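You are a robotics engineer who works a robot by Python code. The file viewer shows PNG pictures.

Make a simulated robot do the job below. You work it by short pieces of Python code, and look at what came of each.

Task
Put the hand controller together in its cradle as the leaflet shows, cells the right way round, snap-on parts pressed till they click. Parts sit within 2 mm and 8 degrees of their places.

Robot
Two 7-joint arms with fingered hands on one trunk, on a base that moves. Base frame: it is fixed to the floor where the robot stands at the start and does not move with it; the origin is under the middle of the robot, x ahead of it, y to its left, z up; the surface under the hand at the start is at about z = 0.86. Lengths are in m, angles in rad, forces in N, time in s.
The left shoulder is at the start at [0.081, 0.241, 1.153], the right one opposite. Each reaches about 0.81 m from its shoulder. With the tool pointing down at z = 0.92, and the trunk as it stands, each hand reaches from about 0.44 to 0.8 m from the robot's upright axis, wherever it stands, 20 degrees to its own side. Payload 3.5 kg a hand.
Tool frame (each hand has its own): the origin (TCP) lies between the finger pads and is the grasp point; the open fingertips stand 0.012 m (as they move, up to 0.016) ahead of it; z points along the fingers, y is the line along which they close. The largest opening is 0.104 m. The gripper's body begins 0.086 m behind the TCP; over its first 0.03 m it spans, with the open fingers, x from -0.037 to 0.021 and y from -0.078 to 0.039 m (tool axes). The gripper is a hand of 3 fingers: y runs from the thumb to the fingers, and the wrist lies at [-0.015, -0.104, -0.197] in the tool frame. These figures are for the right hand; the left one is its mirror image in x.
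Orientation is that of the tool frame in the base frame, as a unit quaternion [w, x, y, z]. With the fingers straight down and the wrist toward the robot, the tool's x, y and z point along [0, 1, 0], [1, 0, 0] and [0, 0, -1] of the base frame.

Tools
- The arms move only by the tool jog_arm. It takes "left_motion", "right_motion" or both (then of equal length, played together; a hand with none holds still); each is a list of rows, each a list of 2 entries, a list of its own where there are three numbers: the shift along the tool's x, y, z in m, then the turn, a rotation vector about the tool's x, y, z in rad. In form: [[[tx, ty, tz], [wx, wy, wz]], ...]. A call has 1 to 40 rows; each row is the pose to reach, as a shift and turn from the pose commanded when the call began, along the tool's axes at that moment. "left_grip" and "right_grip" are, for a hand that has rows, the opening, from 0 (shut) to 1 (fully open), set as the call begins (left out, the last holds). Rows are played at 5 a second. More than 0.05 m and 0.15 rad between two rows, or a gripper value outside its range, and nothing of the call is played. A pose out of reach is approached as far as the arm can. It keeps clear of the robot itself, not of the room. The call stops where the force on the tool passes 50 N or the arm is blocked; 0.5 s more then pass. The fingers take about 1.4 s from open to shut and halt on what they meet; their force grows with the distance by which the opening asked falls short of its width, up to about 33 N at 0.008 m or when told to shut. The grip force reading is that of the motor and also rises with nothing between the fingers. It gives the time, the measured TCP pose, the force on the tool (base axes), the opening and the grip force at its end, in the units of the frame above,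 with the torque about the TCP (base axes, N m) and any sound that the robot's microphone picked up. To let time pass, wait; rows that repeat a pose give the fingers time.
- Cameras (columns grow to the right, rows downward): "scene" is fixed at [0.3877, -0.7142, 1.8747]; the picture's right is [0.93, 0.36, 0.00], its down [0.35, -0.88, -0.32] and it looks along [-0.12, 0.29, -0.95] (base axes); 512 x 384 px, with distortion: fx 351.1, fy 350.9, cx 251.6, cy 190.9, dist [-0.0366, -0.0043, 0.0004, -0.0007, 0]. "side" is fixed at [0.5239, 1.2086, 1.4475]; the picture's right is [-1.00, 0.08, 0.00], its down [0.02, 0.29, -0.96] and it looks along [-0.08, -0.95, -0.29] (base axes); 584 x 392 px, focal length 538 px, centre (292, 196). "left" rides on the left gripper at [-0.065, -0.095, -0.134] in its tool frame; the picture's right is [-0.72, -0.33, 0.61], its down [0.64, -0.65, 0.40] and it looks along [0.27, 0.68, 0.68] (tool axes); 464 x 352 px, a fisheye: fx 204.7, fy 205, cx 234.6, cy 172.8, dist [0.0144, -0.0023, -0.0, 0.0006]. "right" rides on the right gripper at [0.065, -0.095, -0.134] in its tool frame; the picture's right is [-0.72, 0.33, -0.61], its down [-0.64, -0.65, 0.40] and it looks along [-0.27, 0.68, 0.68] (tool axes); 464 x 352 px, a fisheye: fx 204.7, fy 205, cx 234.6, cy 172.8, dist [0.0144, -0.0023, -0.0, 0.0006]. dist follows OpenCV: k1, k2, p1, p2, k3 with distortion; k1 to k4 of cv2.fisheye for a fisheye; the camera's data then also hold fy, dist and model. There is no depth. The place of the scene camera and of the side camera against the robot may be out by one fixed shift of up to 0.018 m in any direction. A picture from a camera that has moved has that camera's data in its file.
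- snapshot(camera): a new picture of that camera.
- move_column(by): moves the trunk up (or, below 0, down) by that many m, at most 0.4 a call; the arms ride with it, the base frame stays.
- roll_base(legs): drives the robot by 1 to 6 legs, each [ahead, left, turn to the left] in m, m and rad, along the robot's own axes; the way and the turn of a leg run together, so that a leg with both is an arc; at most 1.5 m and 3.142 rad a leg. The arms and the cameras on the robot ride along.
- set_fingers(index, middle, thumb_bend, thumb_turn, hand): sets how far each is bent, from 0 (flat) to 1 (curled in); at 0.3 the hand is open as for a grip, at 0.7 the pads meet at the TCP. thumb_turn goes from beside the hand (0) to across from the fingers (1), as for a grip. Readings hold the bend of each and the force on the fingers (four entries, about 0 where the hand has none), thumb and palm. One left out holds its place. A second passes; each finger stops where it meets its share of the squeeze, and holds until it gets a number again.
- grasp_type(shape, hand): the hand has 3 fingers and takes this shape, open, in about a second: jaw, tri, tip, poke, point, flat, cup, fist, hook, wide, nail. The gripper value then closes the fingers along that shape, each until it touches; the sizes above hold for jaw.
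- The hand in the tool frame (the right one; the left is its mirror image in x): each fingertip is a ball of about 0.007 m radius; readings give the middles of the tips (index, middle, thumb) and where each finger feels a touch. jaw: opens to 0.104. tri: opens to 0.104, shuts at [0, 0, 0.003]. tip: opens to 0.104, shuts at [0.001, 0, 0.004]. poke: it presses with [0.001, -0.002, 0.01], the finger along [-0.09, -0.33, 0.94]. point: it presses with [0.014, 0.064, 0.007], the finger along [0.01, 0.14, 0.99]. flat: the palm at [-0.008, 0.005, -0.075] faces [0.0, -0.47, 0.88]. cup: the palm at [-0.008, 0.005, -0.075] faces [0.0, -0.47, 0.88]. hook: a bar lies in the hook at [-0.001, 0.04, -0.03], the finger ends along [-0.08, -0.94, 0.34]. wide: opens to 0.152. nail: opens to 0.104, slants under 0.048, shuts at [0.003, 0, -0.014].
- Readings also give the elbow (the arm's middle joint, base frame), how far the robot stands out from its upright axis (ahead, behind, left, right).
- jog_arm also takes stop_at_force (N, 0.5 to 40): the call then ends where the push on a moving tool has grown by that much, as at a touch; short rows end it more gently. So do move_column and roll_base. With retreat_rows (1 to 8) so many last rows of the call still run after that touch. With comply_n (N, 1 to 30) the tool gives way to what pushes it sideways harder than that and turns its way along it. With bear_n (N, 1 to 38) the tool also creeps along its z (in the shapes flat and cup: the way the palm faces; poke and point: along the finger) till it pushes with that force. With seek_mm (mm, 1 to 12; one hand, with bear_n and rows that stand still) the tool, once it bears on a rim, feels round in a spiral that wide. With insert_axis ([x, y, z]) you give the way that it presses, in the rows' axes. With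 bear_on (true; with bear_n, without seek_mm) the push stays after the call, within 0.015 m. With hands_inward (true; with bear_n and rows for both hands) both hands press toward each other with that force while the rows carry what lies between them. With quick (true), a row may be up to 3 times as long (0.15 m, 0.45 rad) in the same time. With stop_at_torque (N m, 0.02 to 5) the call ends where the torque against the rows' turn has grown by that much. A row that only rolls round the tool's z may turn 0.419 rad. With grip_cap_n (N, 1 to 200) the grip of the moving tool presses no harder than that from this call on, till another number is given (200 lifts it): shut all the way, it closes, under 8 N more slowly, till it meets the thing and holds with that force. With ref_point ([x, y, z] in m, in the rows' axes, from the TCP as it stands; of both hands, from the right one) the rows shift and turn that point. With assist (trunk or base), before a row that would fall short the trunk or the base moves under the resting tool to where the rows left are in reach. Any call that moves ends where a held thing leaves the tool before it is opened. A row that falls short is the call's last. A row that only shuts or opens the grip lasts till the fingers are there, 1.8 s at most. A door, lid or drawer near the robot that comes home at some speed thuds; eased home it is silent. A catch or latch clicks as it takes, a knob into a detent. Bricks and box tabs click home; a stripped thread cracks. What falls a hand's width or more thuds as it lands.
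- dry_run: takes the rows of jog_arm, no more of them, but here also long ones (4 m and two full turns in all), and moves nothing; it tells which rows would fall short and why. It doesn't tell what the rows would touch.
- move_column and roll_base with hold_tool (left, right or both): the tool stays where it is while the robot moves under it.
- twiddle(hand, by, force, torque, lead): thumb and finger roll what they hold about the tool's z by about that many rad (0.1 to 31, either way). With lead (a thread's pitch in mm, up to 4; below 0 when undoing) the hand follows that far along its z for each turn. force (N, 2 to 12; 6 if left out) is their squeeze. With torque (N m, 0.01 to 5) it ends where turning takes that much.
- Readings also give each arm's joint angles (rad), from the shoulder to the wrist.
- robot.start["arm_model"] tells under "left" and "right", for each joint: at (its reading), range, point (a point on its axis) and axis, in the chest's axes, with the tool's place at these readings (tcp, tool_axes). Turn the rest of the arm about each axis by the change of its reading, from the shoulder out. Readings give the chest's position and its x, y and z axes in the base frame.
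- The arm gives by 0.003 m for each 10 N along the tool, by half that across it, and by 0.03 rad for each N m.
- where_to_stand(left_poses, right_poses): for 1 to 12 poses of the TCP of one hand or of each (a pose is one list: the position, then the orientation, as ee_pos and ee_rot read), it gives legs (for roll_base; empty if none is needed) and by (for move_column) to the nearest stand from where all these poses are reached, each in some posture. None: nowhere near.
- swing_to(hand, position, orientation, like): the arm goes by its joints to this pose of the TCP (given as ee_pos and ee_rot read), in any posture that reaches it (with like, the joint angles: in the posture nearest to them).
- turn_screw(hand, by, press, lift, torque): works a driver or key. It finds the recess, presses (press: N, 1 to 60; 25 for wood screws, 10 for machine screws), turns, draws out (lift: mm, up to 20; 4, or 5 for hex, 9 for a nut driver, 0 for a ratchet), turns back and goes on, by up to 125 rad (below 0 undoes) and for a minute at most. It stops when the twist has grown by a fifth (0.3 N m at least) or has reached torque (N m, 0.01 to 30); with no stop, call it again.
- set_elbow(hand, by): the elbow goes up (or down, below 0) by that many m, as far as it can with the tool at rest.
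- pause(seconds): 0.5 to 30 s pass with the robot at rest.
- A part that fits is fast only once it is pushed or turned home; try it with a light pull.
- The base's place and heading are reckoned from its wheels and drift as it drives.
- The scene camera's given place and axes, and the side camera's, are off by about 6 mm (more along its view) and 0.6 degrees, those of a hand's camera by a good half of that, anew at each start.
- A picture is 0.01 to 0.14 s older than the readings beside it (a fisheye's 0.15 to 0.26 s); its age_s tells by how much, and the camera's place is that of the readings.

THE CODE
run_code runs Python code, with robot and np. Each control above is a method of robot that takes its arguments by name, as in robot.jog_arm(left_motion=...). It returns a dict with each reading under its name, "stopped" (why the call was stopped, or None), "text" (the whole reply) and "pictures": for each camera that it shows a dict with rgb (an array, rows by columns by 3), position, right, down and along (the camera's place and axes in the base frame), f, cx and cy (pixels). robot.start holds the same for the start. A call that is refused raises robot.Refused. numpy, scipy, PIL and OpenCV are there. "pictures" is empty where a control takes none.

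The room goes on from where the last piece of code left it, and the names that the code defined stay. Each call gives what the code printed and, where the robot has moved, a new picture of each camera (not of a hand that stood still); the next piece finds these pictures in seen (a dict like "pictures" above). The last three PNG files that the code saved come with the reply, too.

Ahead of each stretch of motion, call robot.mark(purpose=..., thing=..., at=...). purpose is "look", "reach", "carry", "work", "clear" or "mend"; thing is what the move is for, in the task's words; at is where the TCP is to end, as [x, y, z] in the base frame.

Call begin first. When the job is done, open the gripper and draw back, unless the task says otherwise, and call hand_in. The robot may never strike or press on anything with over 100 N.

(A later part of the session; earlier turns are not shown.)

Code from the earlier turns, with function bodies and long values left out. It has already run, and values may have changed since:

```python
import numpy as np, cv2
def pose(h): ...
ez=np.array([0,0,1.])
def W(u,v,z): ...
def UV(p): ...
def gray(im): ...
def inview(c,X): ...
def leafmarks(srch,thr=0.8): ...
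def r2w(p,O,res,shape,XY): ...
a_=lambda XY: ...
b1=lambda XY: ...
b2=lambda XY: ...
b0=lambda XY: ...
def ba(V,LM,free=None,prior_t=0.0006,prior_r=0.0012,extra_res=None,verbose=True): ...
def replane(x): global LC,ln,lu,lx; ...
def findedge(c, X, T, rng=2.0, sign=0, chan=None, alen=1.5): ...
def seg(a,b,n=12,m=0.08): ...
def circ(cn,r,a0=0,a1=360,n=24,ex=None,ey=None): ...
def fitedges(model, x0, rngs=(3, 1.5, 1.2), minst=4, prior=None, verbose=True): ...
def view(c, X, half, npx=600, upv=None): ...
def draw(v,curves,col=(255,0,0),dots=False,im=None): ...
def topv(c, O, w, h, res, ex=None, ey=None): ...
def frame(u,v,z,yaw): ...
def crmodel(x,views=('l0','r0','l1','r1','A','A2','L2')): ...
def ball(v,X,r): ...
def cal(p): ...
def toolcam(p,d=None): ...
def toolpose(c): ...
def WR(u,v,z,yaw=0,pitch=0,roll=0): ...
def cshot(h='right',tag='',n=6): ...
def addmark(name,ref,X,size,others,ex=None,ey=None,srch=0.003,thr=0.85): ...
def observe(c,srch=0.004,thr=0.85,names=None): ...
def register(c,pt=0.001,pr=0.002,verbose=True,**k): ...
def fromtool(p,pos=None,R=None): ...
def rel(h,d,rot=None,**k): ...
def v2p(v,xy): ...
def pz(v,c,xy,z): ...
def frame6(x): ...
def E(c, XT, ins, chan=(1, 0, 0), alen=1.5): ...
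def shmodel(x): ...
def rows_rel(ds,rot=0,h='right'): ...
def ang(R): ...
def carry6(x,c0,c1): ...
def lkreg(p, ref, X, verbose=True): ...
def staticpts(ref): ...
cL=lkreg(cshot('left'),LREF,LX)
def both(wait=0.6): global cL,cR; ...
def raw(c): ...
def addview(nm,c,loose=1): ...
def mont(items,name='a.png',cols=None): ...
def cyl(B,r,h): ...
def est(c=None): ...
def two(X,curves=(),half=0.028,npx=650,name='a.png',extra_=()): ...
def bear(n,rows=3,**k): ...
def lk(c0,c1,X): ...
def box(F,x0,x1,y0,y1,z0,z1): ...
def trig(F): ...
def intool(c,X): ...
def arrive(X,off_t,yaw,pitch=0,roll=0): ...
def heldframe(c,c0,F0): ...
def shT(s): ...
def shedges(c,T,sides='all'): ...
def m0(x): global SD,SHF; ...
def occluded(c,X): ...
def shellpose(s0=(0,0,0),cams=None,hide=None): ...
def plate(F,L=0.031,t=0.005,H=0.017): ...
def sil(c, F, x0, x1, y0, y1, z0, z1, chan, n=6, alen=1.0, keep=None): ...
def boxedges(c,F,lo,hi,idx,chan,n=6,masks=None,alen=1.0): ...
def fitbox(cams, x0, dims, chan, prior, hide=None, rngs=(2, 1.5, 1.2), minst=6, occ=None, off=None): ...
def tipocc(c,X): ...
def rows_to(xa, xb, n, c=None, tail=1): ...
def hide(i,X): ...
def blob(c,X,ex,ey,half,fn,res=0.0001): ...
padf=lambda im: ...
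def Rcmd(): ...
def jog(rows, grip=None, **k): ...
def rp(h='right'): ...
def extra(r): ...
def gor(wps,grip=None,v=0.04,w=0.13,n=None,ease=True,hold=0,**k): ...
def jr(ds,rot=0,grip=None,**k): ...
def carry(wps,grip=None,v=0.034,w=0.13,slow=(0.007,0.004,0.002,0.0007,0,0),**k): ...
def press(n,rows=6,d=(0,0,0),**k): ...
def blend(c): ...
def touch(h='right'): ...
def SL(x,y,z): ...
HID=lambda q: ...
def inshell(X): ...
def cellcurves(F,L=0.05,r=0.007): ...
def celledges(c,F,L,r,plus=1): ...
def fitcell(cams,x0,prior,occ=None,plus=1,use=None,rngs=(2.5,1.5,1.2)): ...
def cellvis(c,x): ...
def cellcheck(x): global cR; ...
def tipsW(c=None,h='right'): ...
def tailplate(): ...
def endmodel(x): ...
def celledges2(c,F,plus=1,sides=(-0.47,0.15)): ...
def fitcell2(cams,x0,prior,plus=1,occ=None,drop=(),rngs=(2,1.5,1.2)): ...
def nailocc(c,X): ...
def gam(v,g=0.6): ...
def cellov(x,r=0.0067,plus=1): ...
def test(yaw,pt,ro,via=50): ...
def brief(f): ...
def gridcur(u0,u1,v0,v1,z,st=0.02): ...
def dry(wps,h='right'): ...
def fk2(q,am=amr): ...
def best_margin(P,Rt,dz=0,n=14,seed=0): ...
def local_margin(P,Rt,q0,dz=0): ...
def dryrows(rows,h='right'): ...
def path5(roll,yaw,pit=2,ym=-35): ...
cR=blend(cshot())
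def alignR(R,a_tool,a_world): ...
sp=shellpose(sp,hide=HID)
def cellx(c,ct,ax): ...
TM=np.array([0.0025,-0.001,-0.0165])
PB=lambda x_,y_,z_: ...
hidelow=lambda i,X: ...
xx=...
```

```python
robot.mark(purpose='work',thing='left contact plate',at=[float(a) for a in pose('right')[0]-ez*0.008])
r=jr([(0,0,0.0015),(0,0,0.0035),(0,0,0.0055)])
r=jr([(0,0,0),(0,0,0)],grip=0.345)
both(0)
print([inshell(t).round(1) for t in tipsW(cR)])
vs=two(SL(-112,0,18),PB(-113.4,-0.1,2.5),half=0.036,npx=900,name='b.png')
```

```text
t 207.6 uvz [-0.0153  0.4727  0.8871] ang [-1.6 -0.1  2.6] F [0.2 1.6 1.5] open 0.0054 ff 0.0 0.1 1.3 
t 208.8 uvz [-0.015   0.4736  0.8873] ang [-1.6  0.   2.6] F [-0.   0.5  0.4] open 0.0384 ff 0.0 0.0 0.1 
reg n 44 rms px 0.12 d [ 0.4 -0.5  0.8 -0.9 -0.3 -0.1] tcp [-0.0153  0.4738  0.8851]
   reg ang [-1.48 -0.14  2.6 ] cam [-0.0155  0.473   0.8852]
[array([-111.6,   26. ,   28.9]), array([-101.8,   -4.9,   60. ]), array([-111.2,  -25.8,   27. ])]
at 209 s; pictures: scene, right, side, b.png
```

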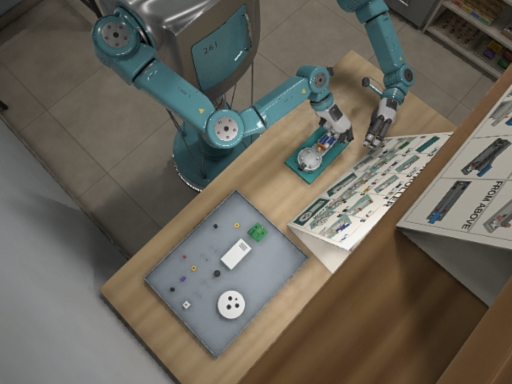

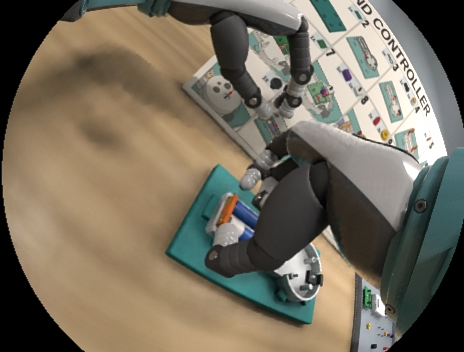

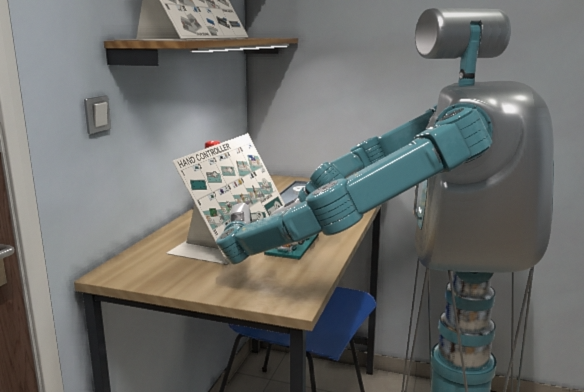

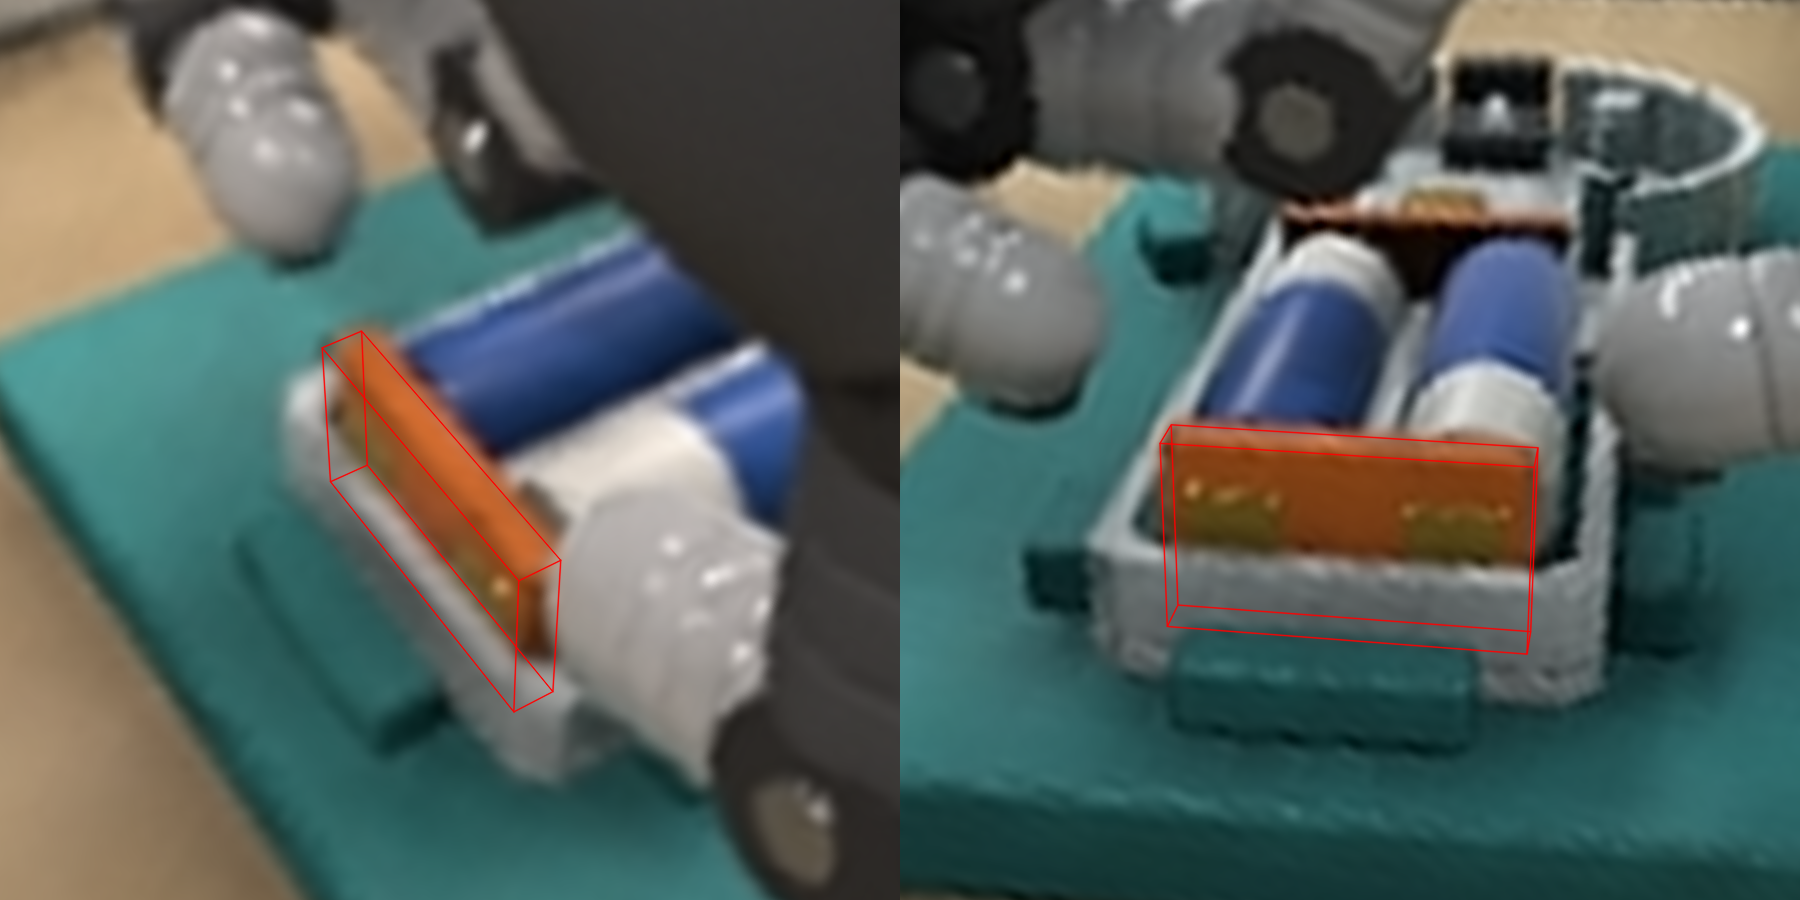

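```python
r=jr([(-0.0004,-0.0001,-0.004),(-0.0006,-0.0002,-0.0075),(-0.0006,-0.0002,-0.009),(-0.0006,-0.0002,-0.0092)],stop_at_force=2)
r=jr([(0,0,0)],grip=0,grip_cap_n=4)
touch()
r=jr([(0,0,d) for d in (0.0008,0.0016,0.0024,0.0028,0.0028)],stop_at_force=2)
touch()
both(0)
print([inshell(t).round(1) for t in tipsW(cR)])
vs=two(SL(-112,0,18),PB(-112.8,-0.1,2.5),half=0.036,npx=900,name='b.png')
```

```text
t 210.0 uvz [-0.0175  0.4735  0.8771] ang [-1.6  0.   2.6] F [-0.1  0.2 -1. ] open 0.0365 ff 0.0 0.1 0.2 
t 211.3 uvz [-0.0178  0.4732  0.8773] ang [-1.6  0.   2.6] F [ 0.1 -0.1  0.1] open 0.025 ff 4.6 0.0 5.2 
   touch [[0.0013, 0.0132, -0.0131], None, [-0.0001, -0.0161, -0.0108]] tips [0.0017, 0.0192, -0.0128] [0.0022, -0.0218, -0.0158] 
t 212.6 uvz [-0.0171  0.4724  0.8791] ang [-1.6 -0.1  2.6] F [-1.   0.3 -1. ] open 0.0245 ff 4.8 0.0 4.6 
   touch [[0.0014, 0.0139, -0.013], None, [0.0015, -0.0163, -0.0122]] tips [0.003, 0.0189, -0.0135] [0.0022, -0.0218, -0.0158] 
reg n 44 rms px 0.13 d [-1.5 -0.9  2.7 -0.9 -0.5 -0.9] tcp [-0.0164  0.4735  0.8787]
   reg ang [-1.51 -0.17  2.54] cam [-0.0156  0.4716  0.881 ]
[array([-114.8,   19.4,   21.3]), array([-104.4,   -5.1,   61.8]), array([-114.1,  -21.3,   21.8])]
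at 213 s; pictures: scene, right, side, b.png
```

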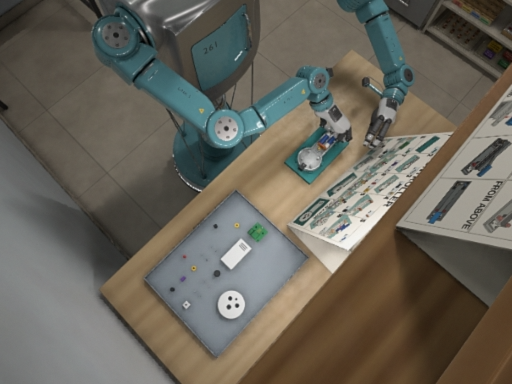

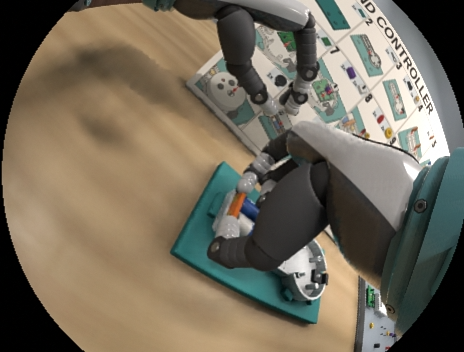

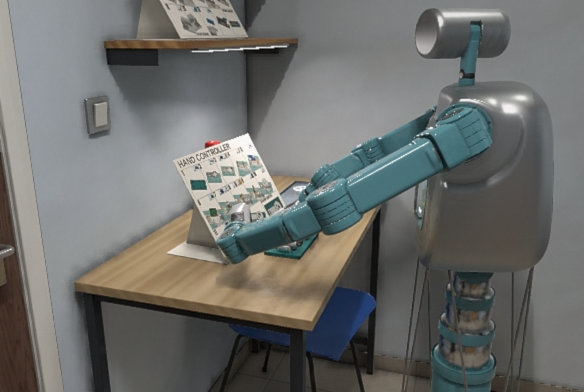

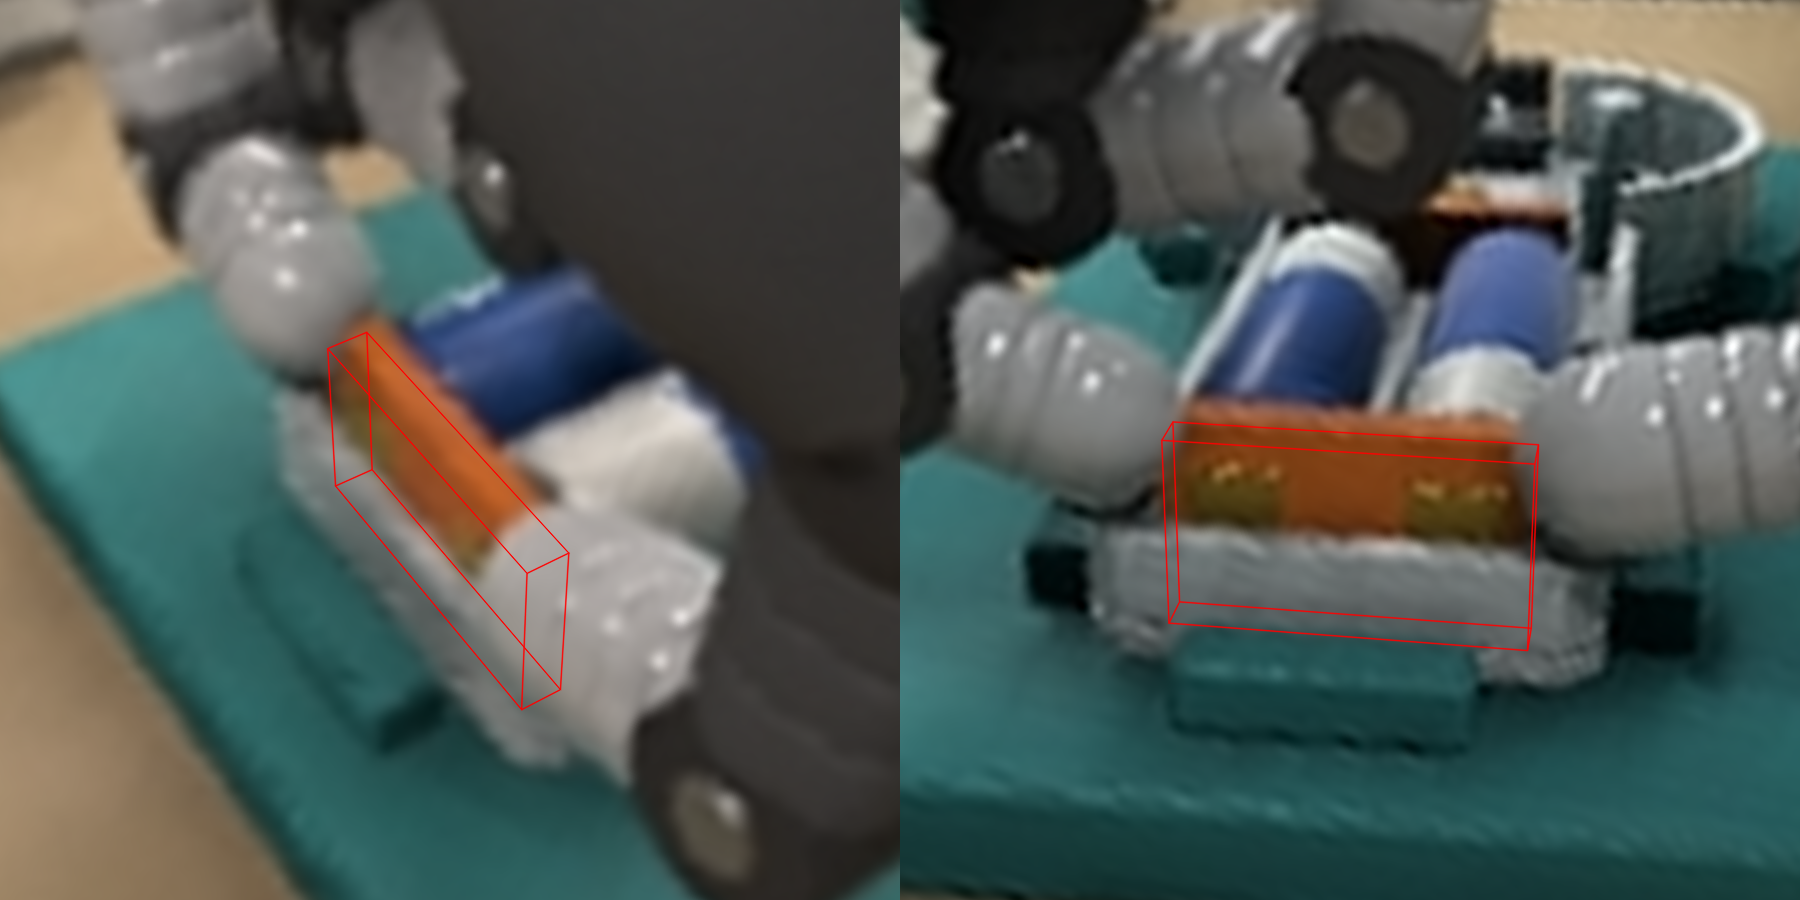

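```python
robot.mark(purpose='clear',thing='left contact plate',at=[float(a) for a in pose('right')[0]+ez*0.010])
r=jr([(0,0,-0.0012),(0,0,-0.0024),(0,0,-0.0028)])
r=jr([(0,0,0),(0,0,0.002),(0.0005,0,0.007),(0.002,0,0.013)],grip=0.33)
p0,R0=pose('right')
dd=SL(-55.0,0,0)-SL(-112.3,0,0)
robot.mark(purpose='reach',thing='right contact plate',at=[float(a) for a in p0+dd])
r=gor([(p0+dd*0.5+ez*0.003,R0),(p0+dd+ez*0.0005,R0)],grip=0.04,v=0.014,hold=2)
both(0)
sp=shellpose(sp,hide=HID)
print([inshell(t).round(1) for t in tipsW(cR)])
vs=two(SL(-57,0,18),PB(-56.5,0,4),half=0.036,npx=900,name='b.png')
```

```text
t 213.3 uvz [-0.0162  0.4731  0.8777] ang [-1.6  0.   2.6] F [-0.5  0.1 -0.1] open 0.0245 ff 4.8 0.1 4.9 
t 215.0 uvz [-0.0151  0.4725  0.8899] ang [-1.6 -0.1  2.6] F [-1.1  0.2 -0.2] open 0.0347 ff 0.0 0.0 0.0 
t 217.1 uvz [0.0437 0.472  0.8904] ang [-1.6 -0.1  2.6] F [-0.4  0.6  1.1] open 0.0053 ff 0.0 0.1 0.0 
reg n 59 rms px 0.09 d [ 0.5 -0.4  0.2 -0.1 -0.5  1.3] tcp [0.0438 0.4726 0.8898]
   reg ang [-1.48 -0.14  2.56] cam [0.0437 0.472  0.8895]
fit [ 0.0009  0.0002 -0.2426] n 37 rms px 0.25
[array([-55.3,   9.7,  32.6]), array([-43.6,  -3.1,  65.2]), array([-55.7,  -9.4,  33. ])]
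at 217 s; pictures: scene, right, side, b.png
```

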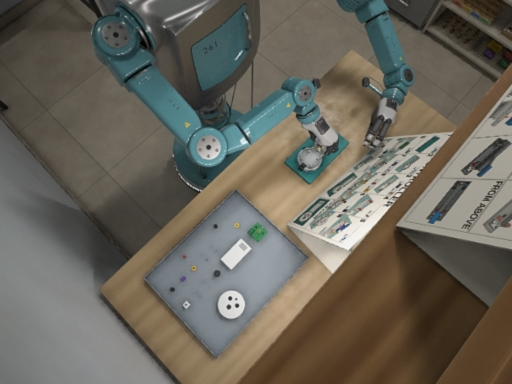

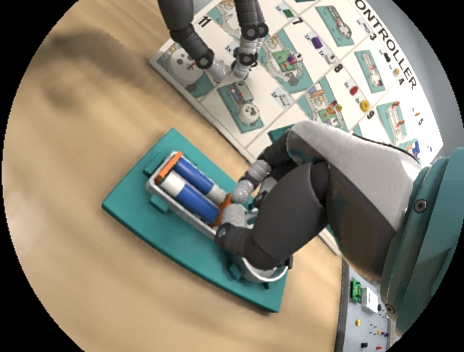

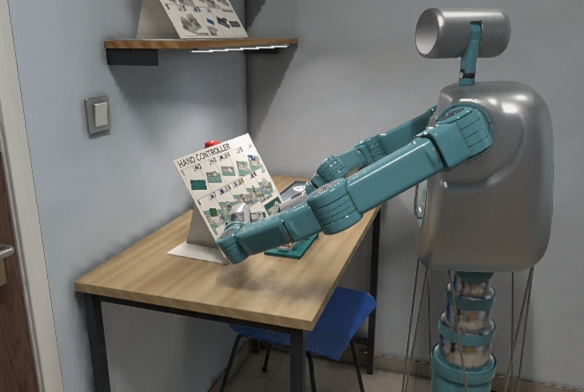

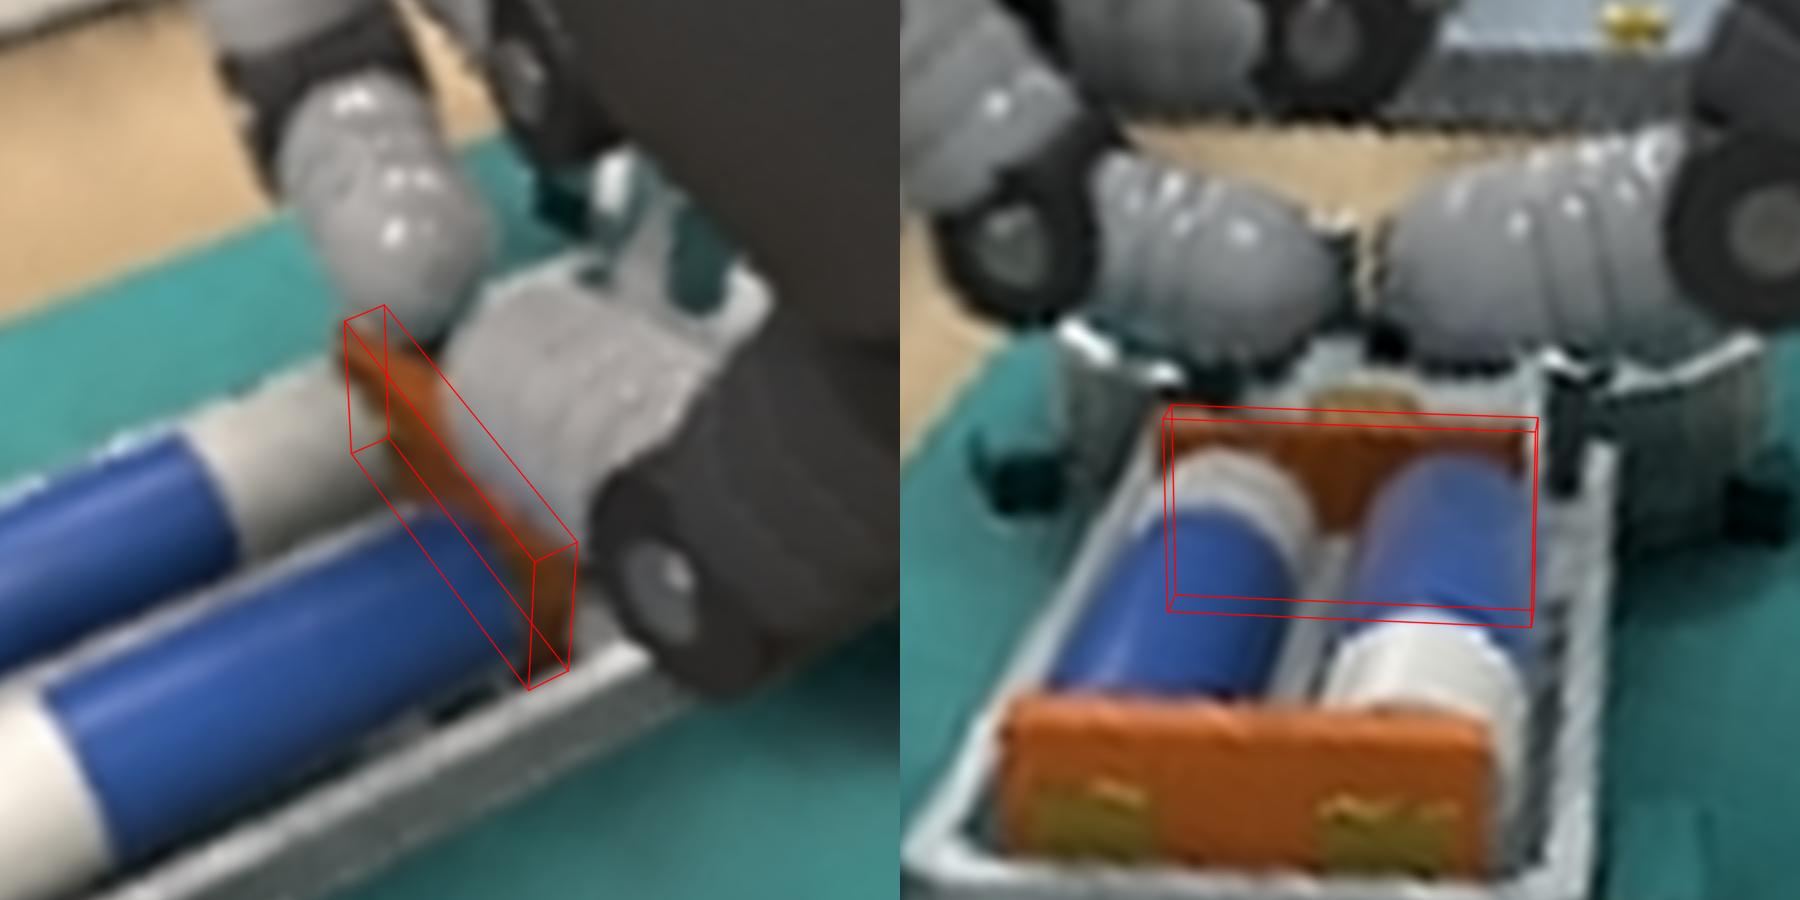

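```python
est()
robot.mark(purpose='work',thing='right contact plate',at=[float(a) for a in pose('right')[0]-ez*0.006])
r=jr([(-0.0002,0,-0.0015),(-0.0004,0,-0.0033)])
r=press(7,rows=8)
touch()
both(0.1)
print([inshell(t).round(1) for t in tipsW(cR)])
vs=two(SL(-57,0,18),PB(-56.5,0,2.5),half=0.036,npx=900,name='b.png')
```

```text
t 217.8 uvz [0.042  0.4714 0.8876] ang [-1.6 -0.1  2.6] F [-0.2  0.7  0. ] open 0.0049 ff 0.1 0.1 0.1 
t 219.8 uvz [0.0427 0.4725 0.8854] ang [-1.4 -0.1  2.9] F [ 1.  -0.3  7.9] open 0.0043 ff 1.8 0.0 6.0 
   | heard: snap
   touch [[0.0042, 0.007, -0.0075], None, [0.0018, -0.0104, -0.0077]] tips [0.0035, 0.0097, -0.0133] [0.0023, -0.0097, -0.0153] 
reg n 61 rms px 0.09 d [-1.1 -0.4 -0.5 -0.6  0.7 -2.1] tcp [0.0426 0.472  0.8842]
   reg ang [-1.45 -0.32  2.86] cam [0.0436 0.4725 0.8843]
[array([-56.7,   9.8,  26.4]), array([-43.6,  -6.5,  59.5]), array([-55.5,  -9.7,  27.4])]
at 220 s; pictures: scene, right, side, b.png
```

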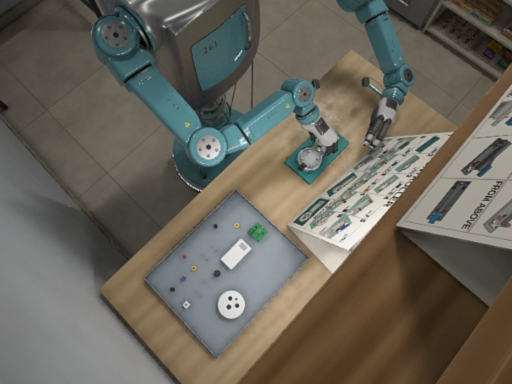

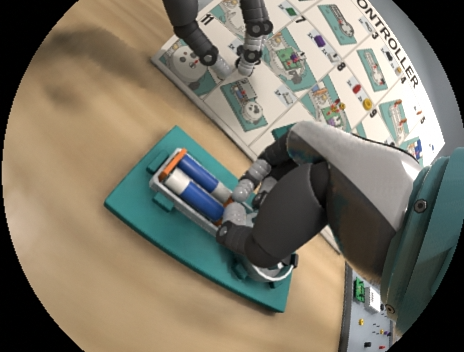

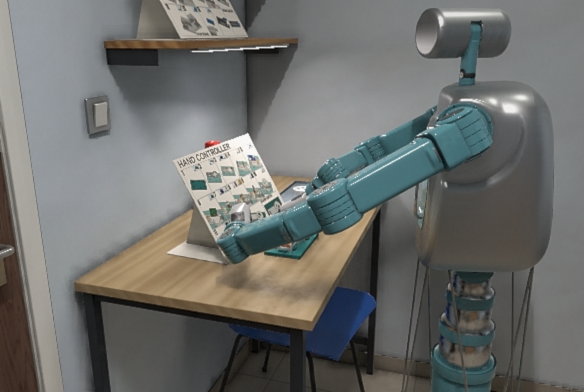

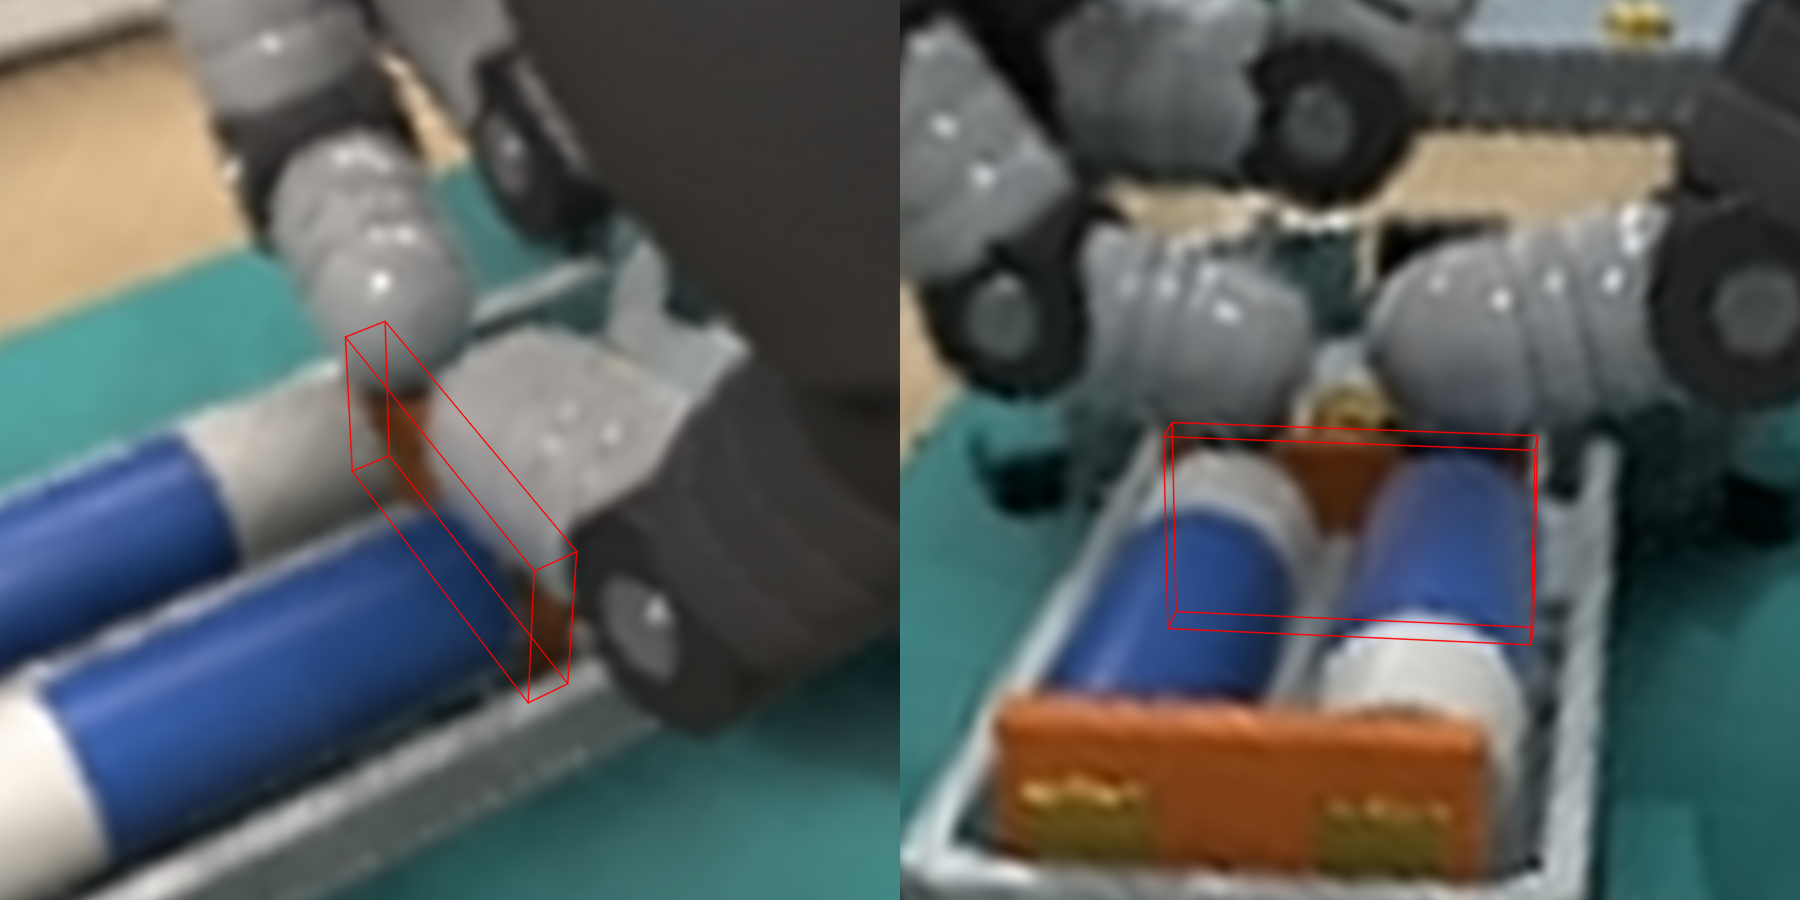

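```python
robot.mark(purpose='work',thing='right contact plate',at=[float(a) for a in pose('right')[0]-ez*0.008])
r=jr([(0,0,0.002),(0,0,0.0045),(0,0,0.0065)])
r=jr([(0,0,0),(0,0,-0.001),(0,0,-0.003),(0,0,-0.0045),(0,0,-0.0045)],grip=0.345)
both(0)
print([inshell(t).round(1) for t in tipsW(cR)])
vs=two(SL(-57,0,18),PB(-56.5,0,2.5),half=0.036,npx=900,name='b.png')
```

```text
t 220.9 uvz [0.043  0.4719 0.8874] ang [-1.6 -0.1  2.7] F [-0.5 -0.3  0.1] open 0.0054 ff 0.1 0.1 0.1 
t 222.7 uvz [0.0435 0.4698 0.8828] ang [-1.6 -0.1  2.7] F [-0.3  1.2 -0.5] open 0.0354 ff 0.0 0.1 0.0 
reg n 59 rms px 0.07 d [-0.1 -0.1  0.2 -0.8 -0.1  0.1] tcp [0.0438 0.4715 0.8832]
   reg ang [-1.46 -0.15  2.6 ] cam [0.0438 0.4715 0.8834]
[array([-54.6,  23.6,  26.3]), array([-42.6,  -6.7,  58.5]), array([-53.7, -26.4,  24.7])]
at 223 s; pictures: scene, right, side, b.png
```

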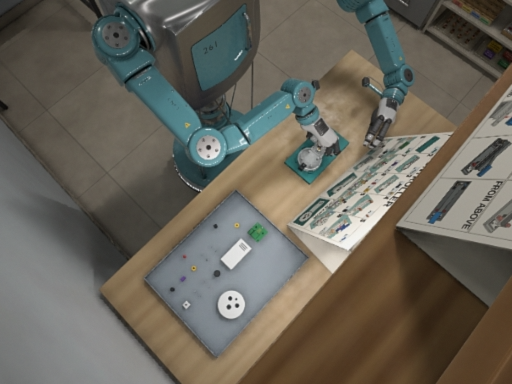

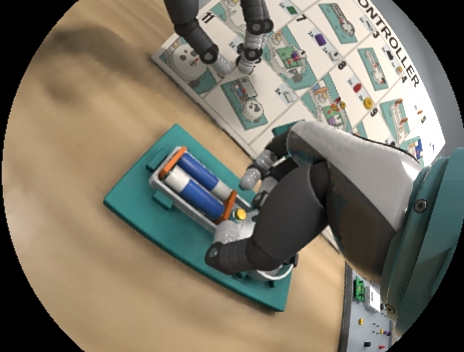

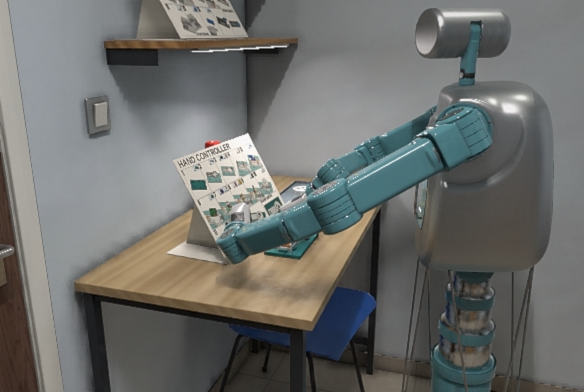

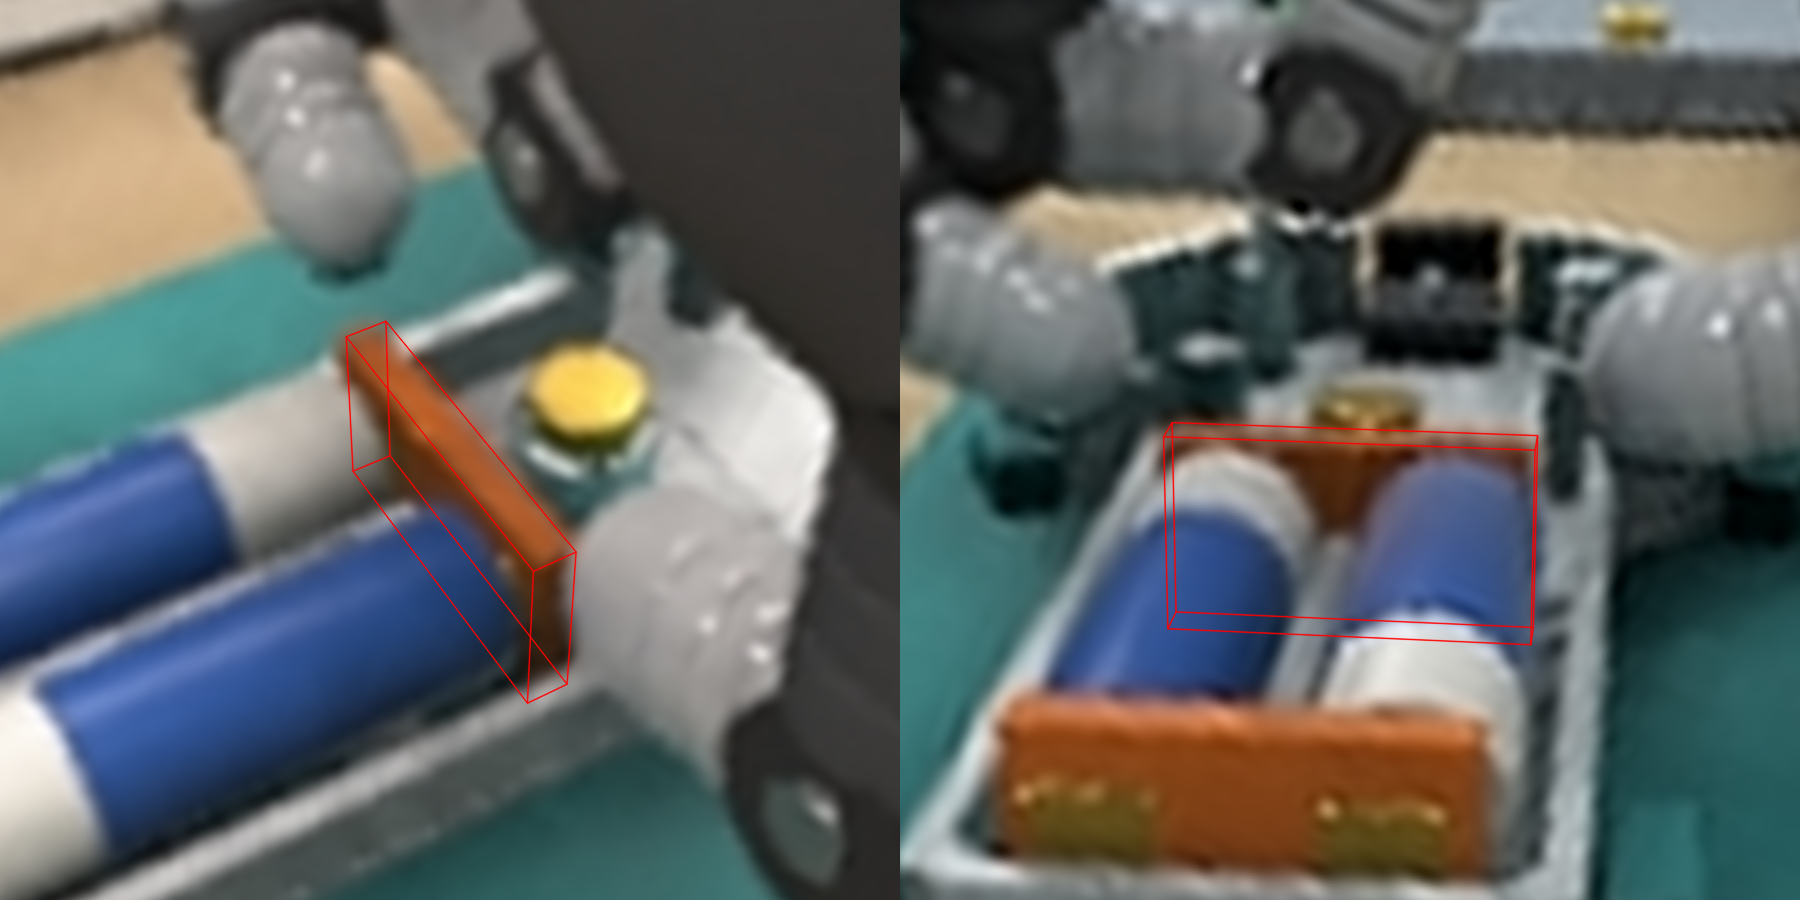

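```python
r=jr([(-0.0015,0.0005,-0.003),(-0.002,0.0007,-0.006),(-0.002,0.0007,-0.0074),(-0.002,0.0007,-0.0074)],stop_at_force=2)
r=jr([(0,0,0)],grip=0,grip_cap_n=4)
touch()
r=jr([(0,0,d) for d in (0.0008,0.0016,0.0024,0.0028,0.0028)],stop_at_force=2)
touch()
both(0)
print([inshell(t).round(1) for t in tipsW(cR)])
vs=two(SL(-75,0,14),PB(-56.5,0,2.5)+PB(-113.2,0,2.5),half=0.045,npx=900,name='b.png')
```

```text
t 224.3 uvz [0.0403 0.4725 0.8776] ang [-1.6 -0.1  2.7] F [0.  0.2 0. ] open 0.0357 ff 0.0 0.1 0.4 STOP
   | stopped in row 4 (right hand): the force on the tool changed by as much as was asked; the commanded pose now lies on the row's line, as far along as t
t 225.5 uvz [0.0403 0.4723 0.8775] ang [-1.6 -0.1  2.7] F [-0.1 -1.1  0.2] open 0.0262 ff 3.7 0.1 4.6 
   touch [[0.0025, 0.0141, -0.0144], None, [0.0021, -0.0155, -0.0129]] tips [0.0024, 0.0202, -0.0145] [0.0022, -0.0217, -0.0157] 
t 226.6 uvz [0.0411 0.4708 0.8786] ang [-1.6 -0.1  2.7] F [-0.3  0.6 -0.8] open 0.0255 ff 3.9 0.1 3.8 
   touch [[0.0018, 0.0152, -0.0128], None, [0.0009, -0.0154, -0.0138]] tips [0.0024, 0.0196, -0.0137] [0.0018, -0.0218, -0.0157] 
reg n 59 rms px 0.25 d [ 0.7 -0.1  0.1 -0.8  1.8 -0. ] tcp [0.0412 0.4726 0.8773]
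   reg ang [-1.54 -0.12  2.54] cam [0.0404 0.4723 0.8767]
[array([-57.1,  20.3,  20.2]), array([-46.2,  -4.8,  59.6]), array([-56.6, -21.1,  20.3])]
at 227 s; pictures: scene, right, side, b.png
```

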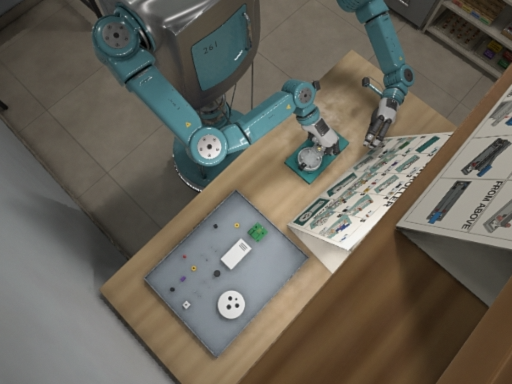

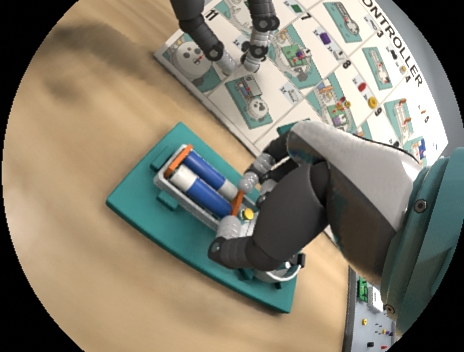

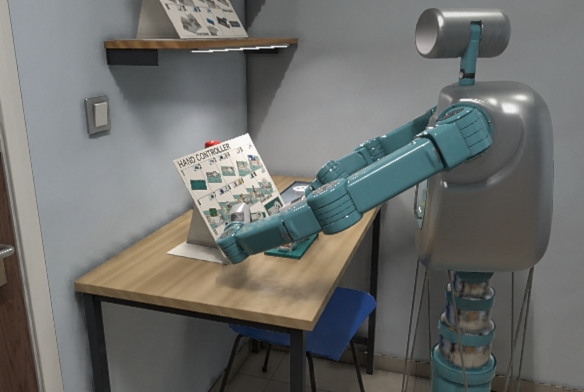

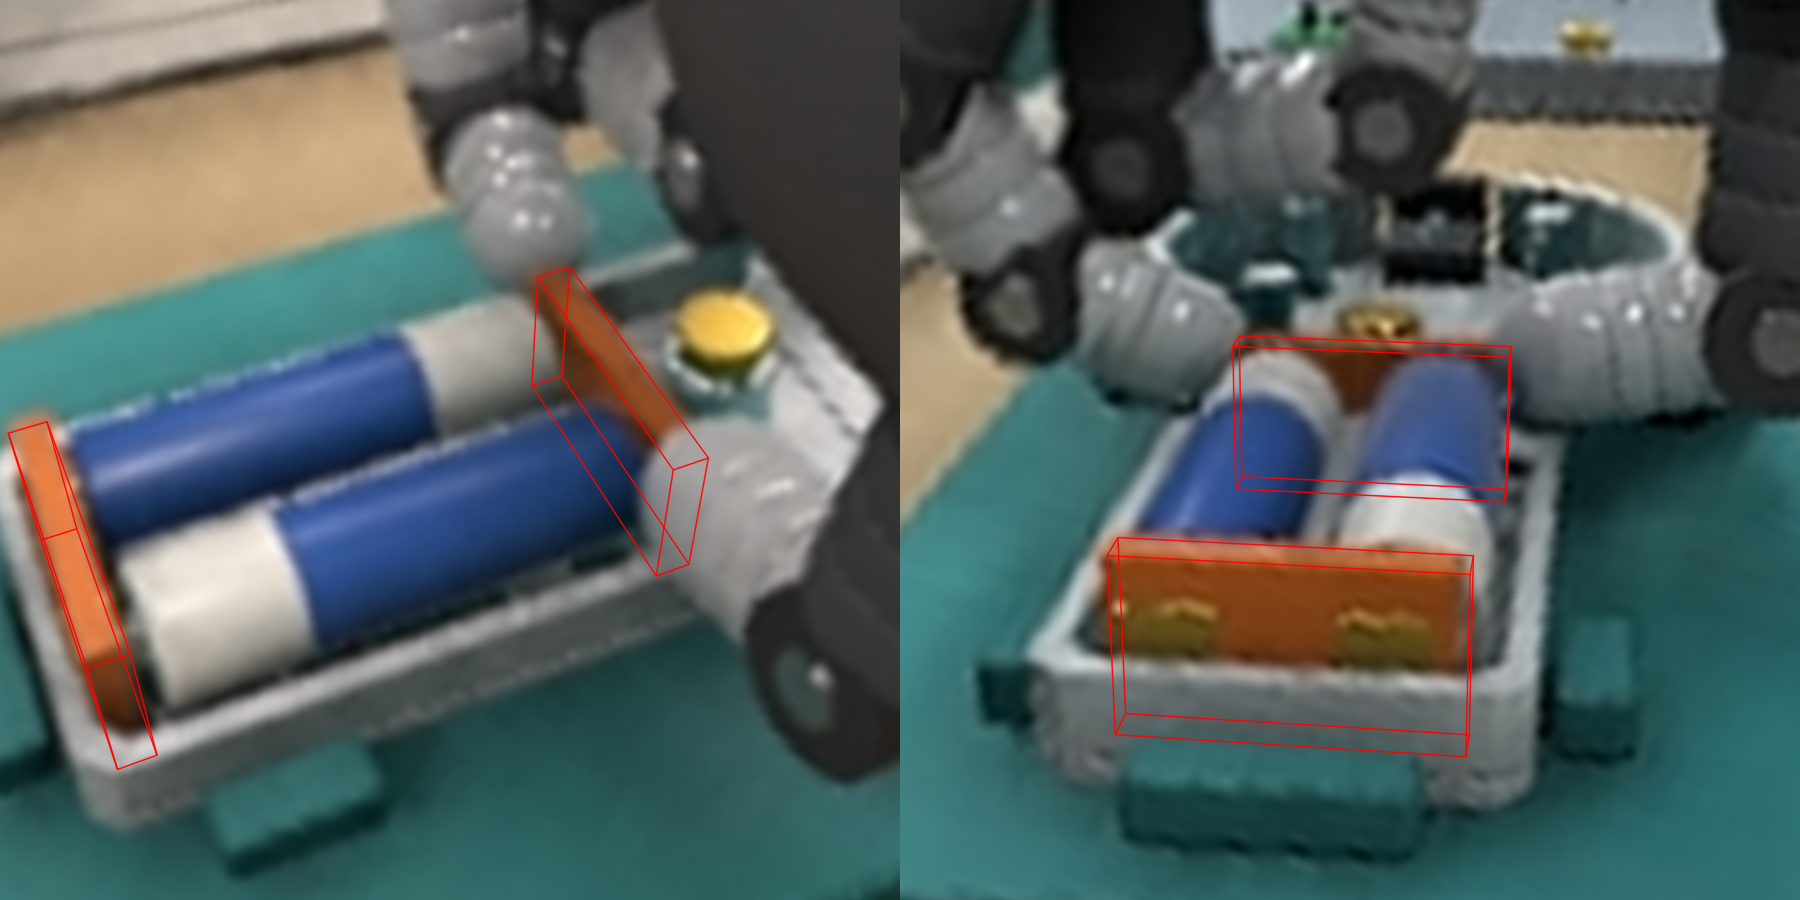

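```python
robot.mark(purpose='clear',thing='right contact plate',at=[float(a) for a in pose('right')[0]+ez*0.010])
r=jr([(0,0,-0.0012),(0,0,-0.0024)])
r=jr([(0,0,0),(0,0,0.002),(-0.0005,0,0.007),(-0.002,0,0.0115)],grip=0.33)
p0,R0=pose('right')
pa,Ra=arrive(SL(-84.3,0.3,29.5),TM,-1.4,-1.0,0)
robot.mark(purpose='work',thing='cells',at=[float(a) for a in pa-ez*0.004])
r=gor([((p0+pa)/2+ez*0.002,Ra),(pa,Ra)],grip=0.04,v=0.010,hold=1)
print([inshell(t).round(1) for t in tipsW()])
r=press(12,rows=8)
touch()
both(0)
print([inshell(t).round(1) for t in tipsW(cR)])
vs=two(SL(-85,0,14),PB(-56.5,0,2.5)+PB(-113.2,0,2.5),half=0.04,npx=900,name='b.png')
```

```text
t 227.2 uvz [0.0409 0.4723 0.8767] ang [-1.6 -0.1  2.7] F [-0.1 -0.2  0.1] open 0.0255 ff 3.7 0.0 4.0 
t 229.0 uvz [0.0392 0.4723 0.8877] ang [-1.4 -0.2  2.8] F [ 0.1  0.6 -0.5] open 0.0348 ff 0.0 0.0 0.0 
t 230.7 uvz [0.014  0.4744 0.8865] ang [-1.5  0.1 -1.2] F [-0.7  0.5  0.2] open 0.005 ff 0.0 0.1 0.0 
[array([-86. ,  10.9,  29. ]), array([-73.9,   0.2,  63.8]), array([-84.2,  -8.9,  30.6])]
t 232.9 uvz [0.0138 0.4748 0.8844] ang [-1.5 -0.2 -0.9] F [ 2.2 -0.3 13.3] open 0.0037 ff 11.5 0.0 2.2 
   touch [[0.0076, 0.0072, -0.006], None, [0.0026, -0.0123, -0.0077]] tips [0.0028, 0.0091, -0.0138] [0.003, -0.0103, -0.0143] 
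reg n 53 rms px 0.07 d [-0.6 -0.5  0.7 -0.4 -0.4 -0.8] tcp [0.0131 0.4749 0.8843]
   reg ang [-1.51 -0.29 -0.84] cam [0.0137 0.4743 0.885 ]
[array([-85.6,  12.4,  26.4]), array([-73.8,  -0.6,  59.9]), array([-85.8,  -7. ,  27.1])]
at 233 s; pictures: scene, right, side, b.png
```

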